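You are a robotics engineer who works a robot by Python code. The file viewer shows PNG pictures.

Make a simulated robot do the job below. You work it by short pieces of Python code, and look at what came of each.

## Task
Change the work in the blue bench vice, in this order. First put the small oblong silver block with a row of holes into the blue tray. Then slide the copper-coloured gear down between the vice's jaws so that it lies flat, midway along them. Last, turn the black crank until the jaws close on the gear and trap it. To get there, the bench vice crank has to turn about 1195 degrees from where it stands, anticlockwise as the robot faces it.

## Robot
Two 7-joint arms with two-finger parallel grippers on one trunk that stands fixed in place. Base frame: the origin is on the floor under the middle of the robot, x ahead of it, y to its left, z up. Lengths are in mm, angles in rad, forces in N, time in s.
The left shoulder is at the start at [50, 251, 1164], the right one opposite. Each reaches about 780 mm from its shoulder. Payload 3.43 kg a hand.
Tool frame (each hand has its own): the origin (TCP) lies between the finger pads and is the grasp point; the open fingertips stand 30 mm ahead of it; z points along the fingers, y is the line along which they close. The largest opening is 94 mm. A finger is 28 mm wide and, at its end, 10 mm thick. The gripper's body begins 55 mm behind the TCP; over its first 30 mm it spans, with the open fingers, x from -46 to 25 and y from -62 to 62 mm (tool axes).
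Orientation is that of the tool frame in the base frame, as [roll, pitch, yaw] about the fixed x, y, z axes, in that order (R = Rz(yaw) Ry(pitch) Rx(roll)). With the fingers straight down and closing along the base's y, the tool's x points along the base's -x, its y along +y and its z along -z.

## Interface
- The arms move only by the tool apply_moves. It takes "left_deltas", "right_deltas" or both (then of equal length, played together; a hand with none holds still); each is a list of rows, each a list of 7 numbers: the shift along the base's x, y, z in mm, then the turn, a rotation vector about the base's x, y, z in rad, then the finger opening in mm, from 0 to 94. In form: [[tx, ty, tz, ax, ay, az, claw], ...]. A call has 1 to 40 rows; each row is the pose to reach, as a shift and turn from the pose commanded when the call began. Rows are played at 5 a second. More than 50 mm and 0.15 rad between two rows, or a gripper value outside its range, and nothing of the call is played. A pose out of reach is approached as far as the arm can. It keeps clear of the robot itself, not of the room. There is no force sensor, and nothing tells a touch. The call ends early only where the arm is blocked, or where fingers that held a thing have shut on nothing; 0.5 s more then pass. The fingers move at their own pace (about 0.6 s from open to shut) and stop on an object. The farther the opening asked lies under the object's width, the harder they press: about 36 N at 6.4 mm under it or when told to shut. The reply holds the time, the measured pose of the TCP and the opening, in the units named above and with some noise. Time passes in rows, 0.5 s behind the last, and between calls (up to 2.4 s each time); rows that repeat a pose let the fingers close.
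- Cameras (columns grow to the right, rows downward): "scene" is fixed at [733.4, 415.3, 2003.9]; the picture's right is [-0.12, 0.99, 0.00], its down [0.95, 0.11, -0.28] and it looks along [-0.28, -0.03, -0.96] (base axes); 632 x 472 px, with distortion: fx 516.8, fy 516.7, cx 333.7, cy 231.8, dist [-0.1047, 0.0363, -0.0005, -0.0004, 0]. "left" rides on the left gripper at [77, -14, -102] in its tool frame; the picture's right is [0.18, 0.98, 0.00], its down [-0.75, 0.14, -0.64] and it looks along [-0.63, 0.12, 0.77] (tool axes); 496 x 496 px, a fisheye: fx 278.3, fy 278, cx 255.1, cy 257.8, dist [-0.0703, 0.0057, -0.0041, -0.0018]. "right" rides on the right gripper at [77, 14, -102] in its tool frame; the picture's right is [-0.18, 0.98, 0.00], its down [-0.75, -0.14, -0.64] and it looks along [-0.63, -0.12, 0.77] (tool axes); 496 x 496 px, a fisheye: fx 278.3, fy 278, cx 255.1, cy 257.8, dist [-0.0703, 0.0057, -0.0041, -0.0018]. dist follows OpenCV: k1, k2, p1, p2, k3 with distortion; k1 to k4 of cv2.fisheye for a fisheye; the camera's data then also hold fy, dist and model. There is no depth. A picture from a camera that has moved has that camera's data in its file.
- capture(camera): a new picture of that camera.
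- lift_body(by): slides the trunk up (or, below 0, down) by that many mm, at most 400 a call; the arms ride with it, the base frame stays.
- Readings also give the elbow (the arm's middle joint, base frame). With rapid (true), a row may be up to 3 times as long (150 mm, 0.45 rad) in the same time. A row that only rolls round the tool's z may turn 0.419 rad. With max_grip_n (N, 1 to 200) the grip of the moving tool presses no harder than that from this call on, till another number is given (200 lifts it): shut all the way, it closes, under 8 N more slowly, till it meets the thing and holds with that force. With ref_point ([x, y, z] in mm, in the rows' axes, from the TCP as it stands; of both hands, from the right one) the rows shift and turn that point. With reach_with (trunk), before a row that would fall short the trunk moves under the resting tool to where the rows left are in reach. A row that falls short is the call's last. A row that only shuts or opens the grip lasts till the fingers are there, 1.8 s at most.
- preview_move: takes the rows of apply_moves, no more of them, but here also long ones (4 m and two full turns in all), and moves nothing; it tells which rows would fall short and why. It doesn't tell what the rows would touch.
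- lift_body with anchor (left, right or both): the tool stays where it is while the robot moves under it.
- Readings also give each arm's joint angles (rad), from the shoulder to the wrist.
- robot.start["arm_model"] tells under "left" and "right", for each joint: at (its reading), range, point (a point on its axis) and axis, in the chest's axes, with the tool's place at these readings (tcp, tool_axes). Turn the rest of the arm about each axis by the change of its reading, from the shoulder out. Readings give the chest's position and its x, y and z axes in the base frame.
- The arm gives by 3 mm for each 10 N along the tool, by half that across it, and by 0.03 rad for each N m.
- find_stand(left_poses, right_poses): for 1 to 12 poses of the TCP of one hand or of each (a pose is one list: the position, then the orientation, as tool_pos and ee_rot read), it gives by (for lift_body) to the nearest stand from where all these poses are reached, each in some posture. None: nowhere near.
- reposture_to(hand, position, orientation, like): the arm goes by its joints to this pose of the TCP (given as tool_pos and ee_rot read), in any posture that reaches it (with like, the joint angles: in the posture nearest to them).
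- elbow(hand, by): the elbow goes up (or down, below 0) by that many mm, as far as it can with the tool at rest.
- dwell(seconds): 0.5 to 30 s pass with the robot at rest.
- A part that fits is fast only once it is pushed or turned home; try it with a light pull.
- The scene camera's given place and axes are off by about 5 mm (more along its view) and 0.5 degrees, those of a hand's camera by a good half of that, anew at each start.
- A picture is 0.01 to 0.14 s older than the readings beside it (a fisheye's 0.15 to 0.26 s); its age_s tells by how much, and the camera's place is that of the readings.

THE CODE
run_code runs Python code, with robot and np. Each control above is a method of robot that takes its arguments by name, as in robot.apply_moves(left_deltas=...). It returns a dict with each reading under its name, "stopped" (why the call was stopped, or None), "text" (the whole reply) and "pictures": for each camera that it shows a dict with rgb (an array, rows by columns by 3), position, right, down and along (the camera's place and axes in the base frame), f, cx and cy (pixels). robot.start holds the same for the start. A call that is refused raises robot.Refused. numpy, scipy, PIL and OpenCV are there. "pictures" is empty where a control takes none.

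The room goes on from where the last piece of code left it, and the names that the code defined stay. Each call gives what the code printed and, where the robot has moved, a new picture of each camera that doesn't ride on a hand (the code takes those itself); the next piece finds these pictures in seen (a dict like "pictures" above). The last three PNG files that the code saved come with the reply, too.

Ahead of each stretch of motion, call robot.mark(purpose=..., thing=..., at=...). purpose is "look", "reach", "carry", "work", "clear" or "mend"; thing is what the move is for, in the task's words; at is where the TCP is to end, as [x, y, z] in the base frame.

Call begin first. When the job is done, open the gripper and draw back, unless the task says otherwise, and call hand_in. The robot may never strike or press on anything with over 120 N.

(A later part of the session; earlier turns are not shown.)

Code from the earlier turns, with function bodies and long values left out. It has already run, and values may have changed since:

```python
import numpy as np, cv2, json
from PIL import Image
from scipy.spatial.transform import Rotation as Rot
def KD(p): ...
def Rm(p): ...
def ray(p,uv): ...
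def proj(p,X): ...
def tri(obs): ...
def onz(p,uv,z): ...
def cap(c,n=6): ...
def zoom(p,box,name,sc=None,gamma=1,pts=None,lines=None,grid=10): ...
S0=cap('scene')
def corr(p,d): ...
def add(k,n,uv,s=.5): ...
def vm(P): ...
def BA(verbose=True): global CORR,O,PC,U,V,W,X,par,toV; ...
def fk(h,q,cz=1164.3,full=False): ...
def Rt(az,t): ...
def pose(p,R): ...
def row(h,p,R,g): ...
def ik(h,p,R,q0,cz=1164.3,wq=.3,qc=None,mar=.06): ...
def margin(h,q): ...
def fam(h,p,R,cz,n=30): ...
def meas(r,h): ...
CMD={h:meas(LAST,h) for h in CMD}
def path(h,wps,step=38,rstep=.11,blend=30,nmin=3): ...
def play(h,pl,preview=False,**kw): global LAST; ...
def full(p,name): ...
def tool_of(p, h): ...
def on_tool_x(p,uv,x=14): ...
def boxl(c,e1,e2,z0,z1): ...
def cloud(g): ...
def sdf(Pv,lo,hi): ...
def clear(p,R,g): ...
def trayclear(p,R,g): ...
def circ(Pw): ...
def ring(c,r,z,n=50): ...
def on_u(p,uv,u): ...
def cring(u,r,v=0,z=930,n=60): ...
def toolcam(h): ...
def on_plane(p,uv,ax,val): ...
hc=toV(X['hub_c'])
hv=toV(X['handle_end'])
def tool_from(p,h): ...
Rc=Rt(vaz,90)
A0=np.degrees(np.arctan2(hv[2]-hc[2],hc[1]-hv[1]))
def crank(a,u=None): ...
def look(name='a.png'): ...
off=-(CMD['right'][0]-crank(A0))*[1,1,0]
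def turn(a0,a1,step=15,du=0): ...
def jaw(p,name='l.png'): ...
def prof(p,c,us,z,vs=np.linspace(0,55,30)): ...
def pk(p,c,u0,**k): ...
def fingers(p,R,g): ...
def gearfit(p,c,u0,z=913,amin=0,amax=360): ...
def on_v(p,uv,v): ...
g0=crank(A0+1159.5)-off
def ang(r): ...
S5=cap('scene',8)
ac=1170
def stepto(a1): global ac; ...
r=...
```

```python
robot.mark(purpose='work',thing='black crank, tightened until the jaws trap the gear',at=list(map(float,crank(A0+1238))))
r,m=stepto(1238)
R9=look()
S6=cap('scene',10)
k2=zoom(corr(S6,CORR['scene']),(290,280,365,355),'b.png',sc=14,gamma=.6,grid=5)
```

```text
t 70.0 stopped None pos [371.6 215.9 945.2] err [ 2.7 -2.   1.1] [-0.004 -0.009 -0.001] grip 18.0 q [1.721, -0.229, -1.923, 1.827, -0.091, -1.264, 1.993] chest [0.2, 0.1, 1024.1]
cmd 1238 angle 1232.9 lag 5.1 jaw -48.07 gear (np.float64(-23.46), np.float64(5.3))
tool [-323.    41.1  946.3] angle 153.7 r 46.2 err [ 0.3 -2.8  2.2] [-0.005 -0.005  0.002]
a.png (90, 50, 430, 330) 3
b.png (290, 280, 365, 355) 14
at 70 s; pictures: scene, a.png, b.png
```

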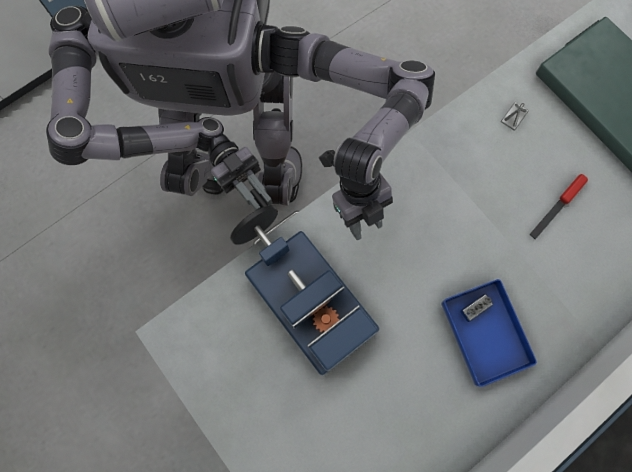

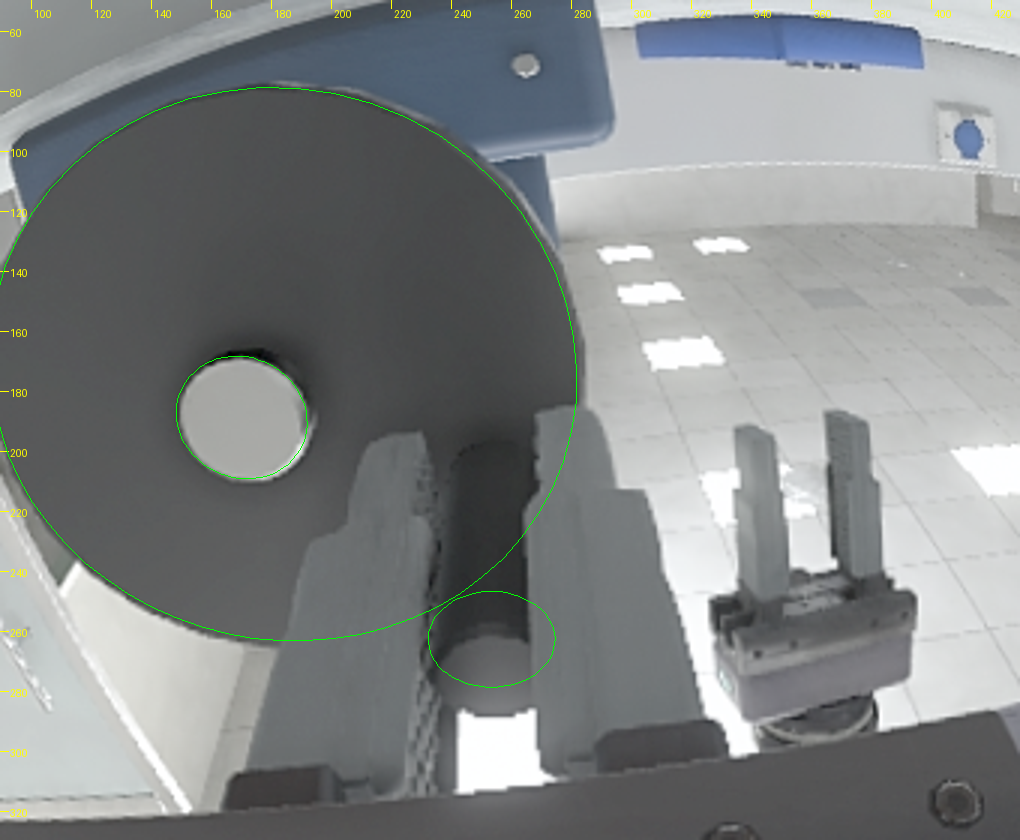

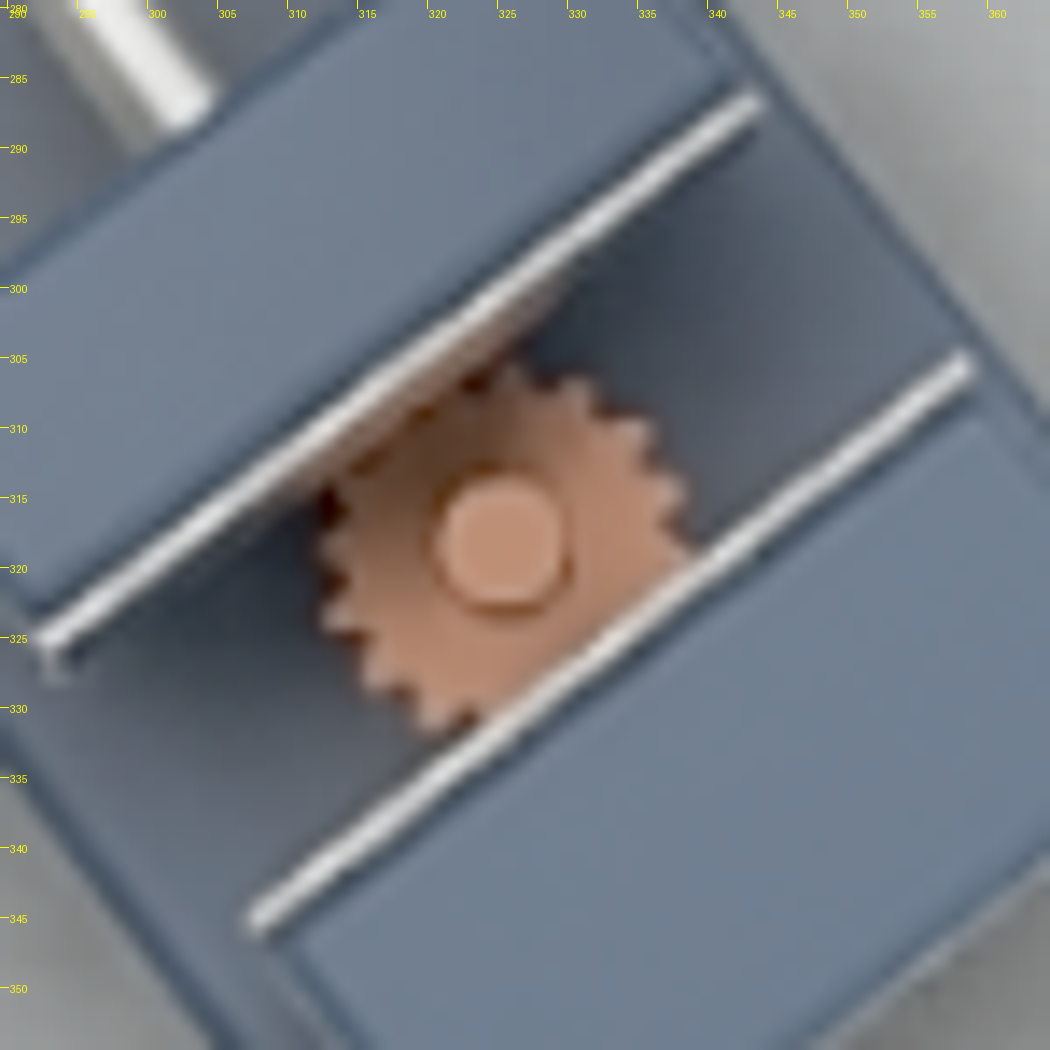

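```python
def cpose(a,g=0): return (crank(A0+a)-off,Rot.from_rotvec(-U*np.radians(a-1238)).as_matrix()@Rc,g)
HIST=[(1238,1232.9,-48.07,-23.46)]
def stepto(a1):
    global ac
    r=play('right',[cpose(a) for a in np.linspace(ac,a1,4)[1:]]);ac=a1
    v=toV(tool_from(cap('right',2),'right')[0]);m=1080+np.degrees(np.arctan2(v[2]-hc[2],hc[1]-v[1]))%360
    S=cap('scene',4);j=pk(S,'scene',-48,vs=np.r_[-58:-30,30:58]);g=gearfit(S,'scene',-23)[0]
    print('cmd',a1,'angle',round(m,1),'lag',round(a1-m,1),'jaw',j,'gear',g)
    HIST.append((a1,m,j,g));return r,np.subtract(HIST[-1],HIST[-2])
robot.mark(purpose='work',thing='black crank, tightened until the jaws trap the gear',at=list(map(float,crank(A0+1262))))
for a in(1250,1262,1274):
    r,d=stepto(a)
    if r['stopped'] or a-HIST[-1][1]>9 or d[2]<.2 or d[3]<.15: break
R9=look()
```

```text
t 71.0 stopped None pos [369.4 217.9 939.1] err [ 2.5 -2.   4.4] [ 0.011 -0.004  0.004] grip 18.0 q [1.728, -0.251, -1.955, 1.815, -0.105, -1.276, 1.838] chest [0.1, -0.1, 1024.1]
cmd 1250 angle 1243.0 lag 7.0 jaw -47.84 gear -23.31
t 72.1 stopped None pos [368.5 217.5 935.9] err [ 2.1 -3.  11.1] [ 0.012 -0.002 -0.001] grip 17.7 q [1.707, -0.25, -1.957, 1.808, -0.117, -1.274, 1.62] chest [0.3, -2.0, 1024.9]
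cmd 1262 angle 1246.0 lag 16.0 jaw -47.76 gear -23.3
tool [-321.7   42.5  936.6] angle 166.0 r 44.2 err [ 1.6 -4.9 11.8] [-0.287 -0.297 -0.   ]
a.png (90, 50, 430, 330) 3
at 72 s; pictures: scene, a.png
```

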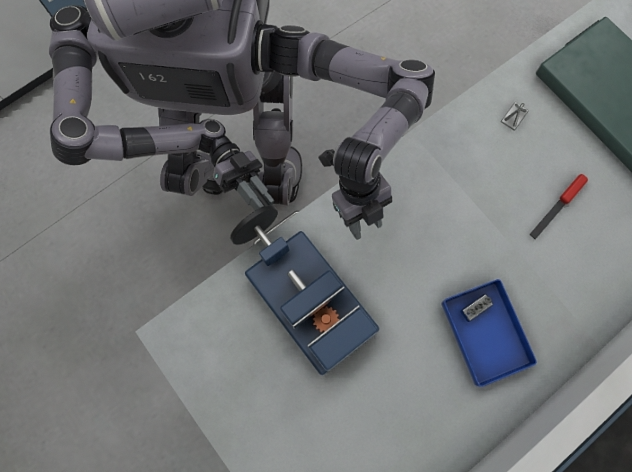

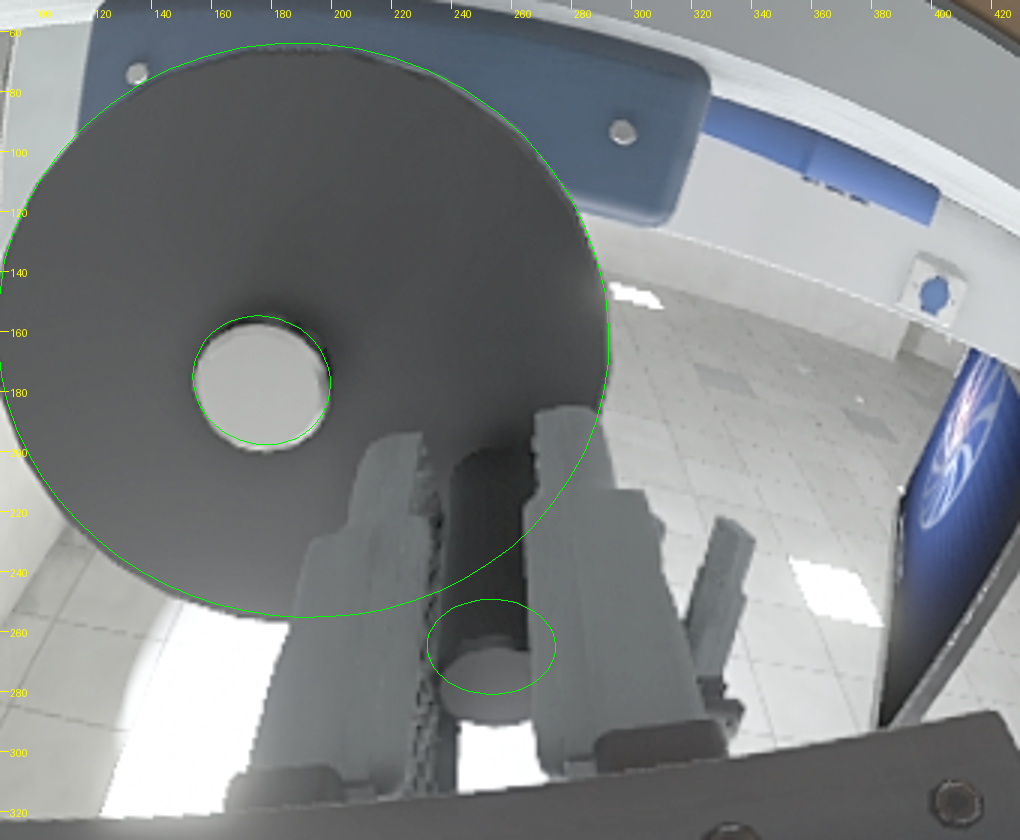

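```python
Re=CMD['right'][1];rel=crank(A0+1253)-off;end=rel-105*U-25*V+[0,0,12]
robot.mark(purpose='clear',thing='black crank',at=list(map(float,end)))
r=play('right',[((CMD['right'][0]+rel)/2,Re,56),(rel,Re,56)])
if r['right_grip_width']>45:
    pl=path('right',[(rel-62*U,Re,56),(end,Re,56)],step=26,blend=12)
    if play('right',pl,preview=True): play('right',pl)
S7=cap('scene',10);q=corr(S7,CORR['scene'])
print('jaw',pk(S7,'scene',-48,vs=np.r_[-58:-30,30:58]),pk(S7,'scene',1,vs=np.r_[-58:-30,30:58]),'gear',gearfit(S7,'scene',-23))
zoom(q,(170,150,550,400),'a.png',sc=3,gamma=.75,grid=50)
k2=zoom(q,(290,280,365,355),'b.png',sc=12,gamma=.6,grid=5,pts=[W(-23.3,0,927)])
R10=cap('right');full(R10,'r.png')
```

```text
t 72.8 stopped None pos [367.  219.4 932.2] err [ 0.3 -0.8 -0. ] [ 0.002 -0.002  0.003] grip 55.4 q [1.702, -0.257, -1.96, 1.813, -0.115, -1.283, 1.613] chest [-0.2, 0.4, 1024.3]
7 right hand would fall short: row 5, 6, 7 (row 5: the arm would meet the robot's body; short by 9.0 mm and 0.0 rad; the last pose is in reach with the trunk moved by 150.0 mm; with reach_with the robot looks for a place from which the rows are in reach)
jaw -47.76 0.88 gear (np.float64(-23.3), np.float64(5.3))
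a.png (170, 150, 550, 400) 3
b.png (290, 280, 365, 355) 12
at 73 s; pictures: scene, a.png, b.png, r.png
```

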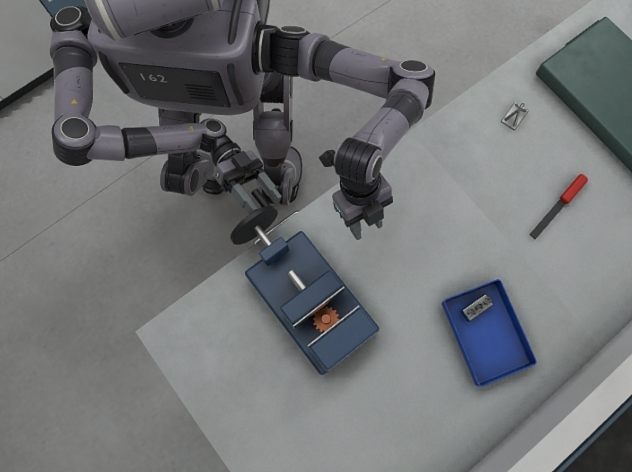

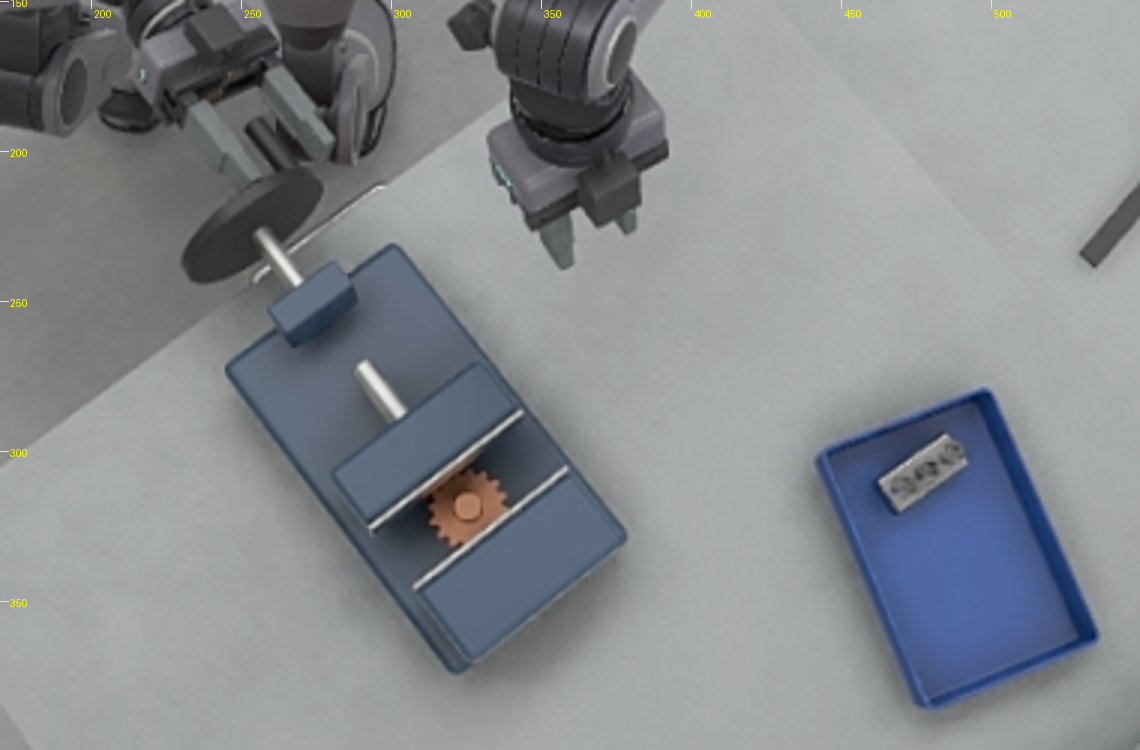

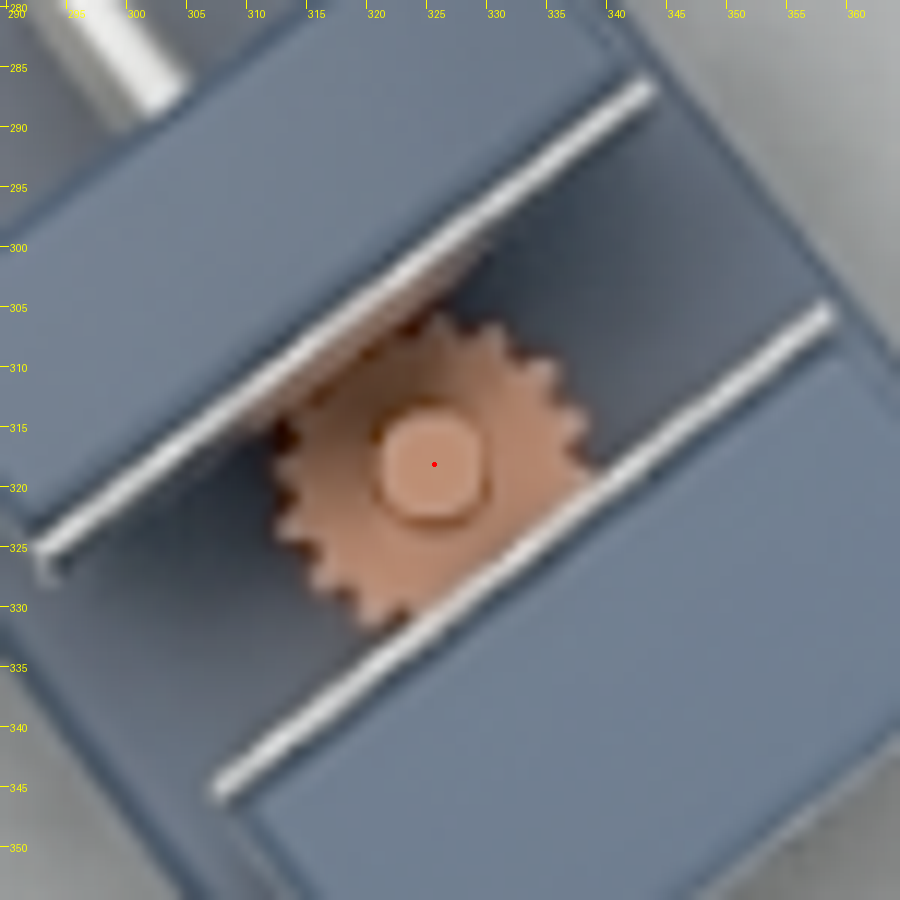

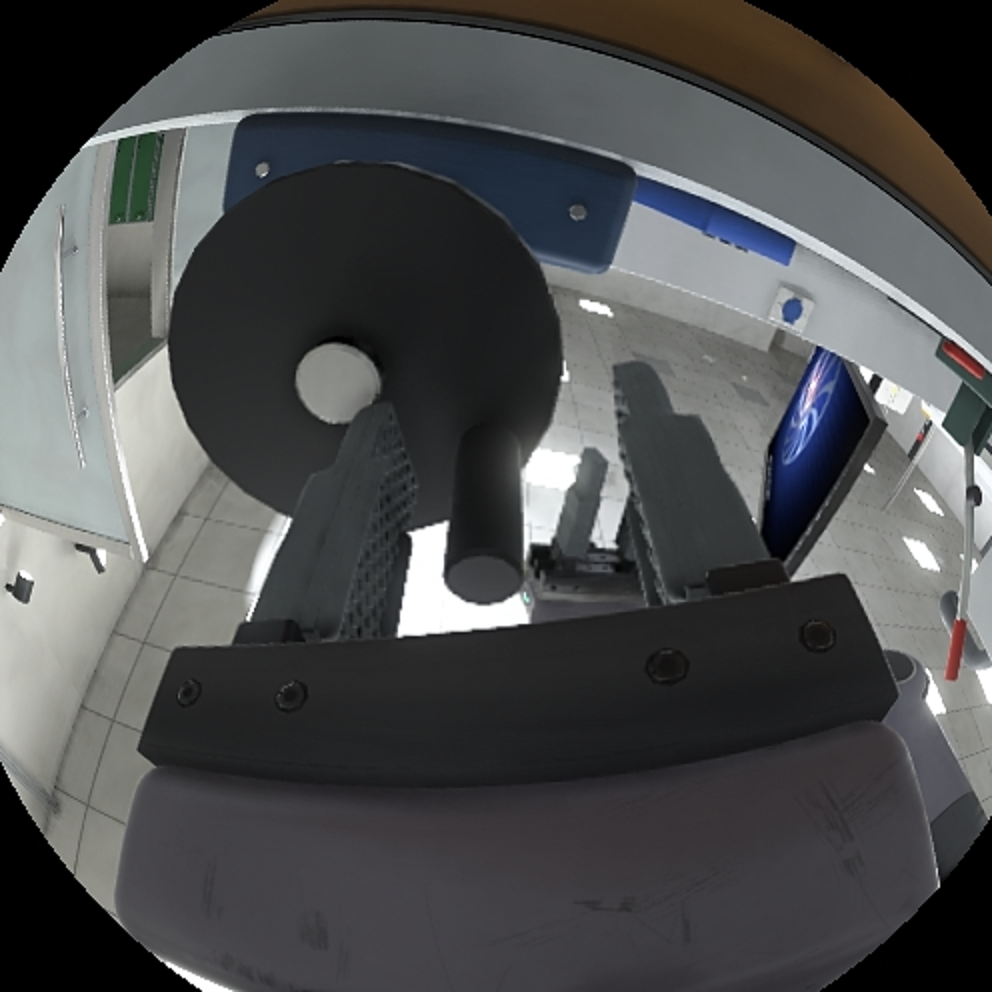

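```python
end=rel-100*U-120*V+[0,0,20]
pl=path('right',[(rel-60*U-5*V,Re,56),(end,Re,56)],step=26,blend=12)
print(np.round([toV(w[0]) for w in pl]))
robot.mark(purpose='clear',thing='black crank',at=list(map(float,end)))
if play('right',pl,preview=True): play('right',pl)
S8=cap('scene',10);q=corr(S8,CORR['scene'])
print('jaw',pk(S8,'scene',-48,vs=np.r_[-58:-30,30:58]),pk(S8,'scene',1,vs=np.r_[-58:-30,30:58]),'gear',gearfit(S8,'scene',-23))
zoom(q,(150,130,550,400),'a.png',sc=3,gamma=.75,grid=50,pts=[crank(a,hv[0]) for a in(150,160,170)])
Image.fromarray(np.abs(S8['rgb'].astype(int)-S0['rgb']).clip(0,85).astype(np.uint8)*3).save('c.png')
```

```text
[[-333.   46.  932.]
 [-351.   45.  932.]
 [-374.   43.  932.]
 [-388.   29.  934.]
 [-395.    7.  938.]
 [-403.  -14.  942.]
 [-410.  -36.  946.]
 [-417.  -54.  949.]
 [-421.  -67.  951.]
 [-423.  -73.  952.]]
10 every row is in reach
t 75.2 stopped None pos [380.3  64.4 952.2] err [-0.4 -0.2 -0. ] [ 0.002 -0.002  0.003] grip 55.4 q [1.84, 0.244, -2.084, 2.299, -0.274, -1.271, 1.684] chest [-0.2, 0.4, 1023.8]
jaw -47.76 0.88 gear (np.float64(-23.29), np.float64(5.3))
a.png (150, 130, 550, 400) 3
at 75 s; pictures: scene, a.png, c.png
```

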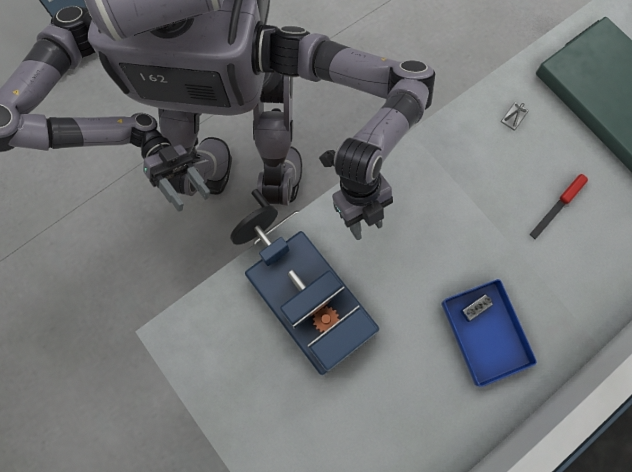

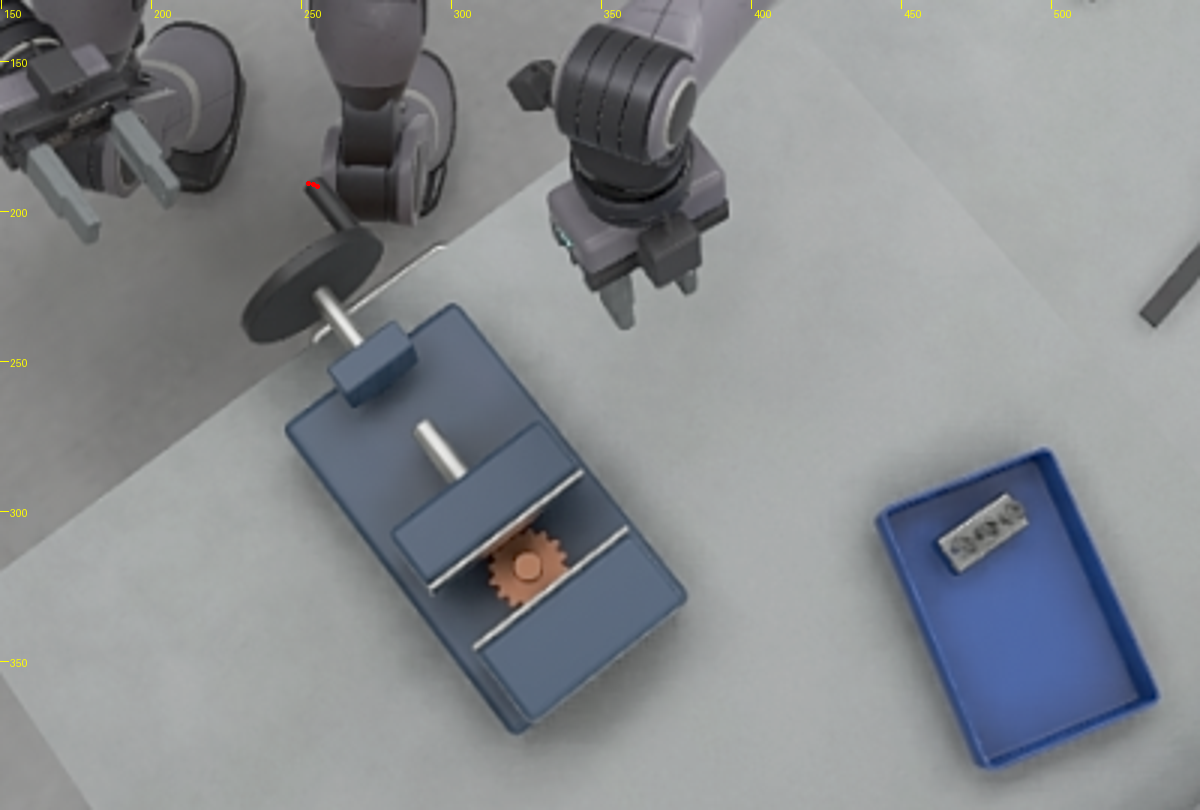

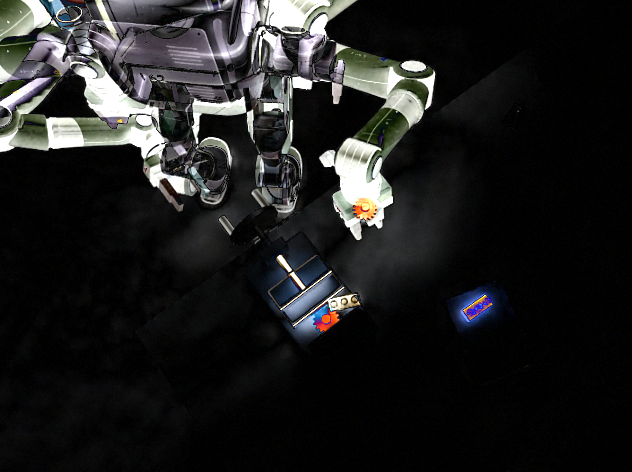

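Request:
hand_in()

```text
Handed in.
```

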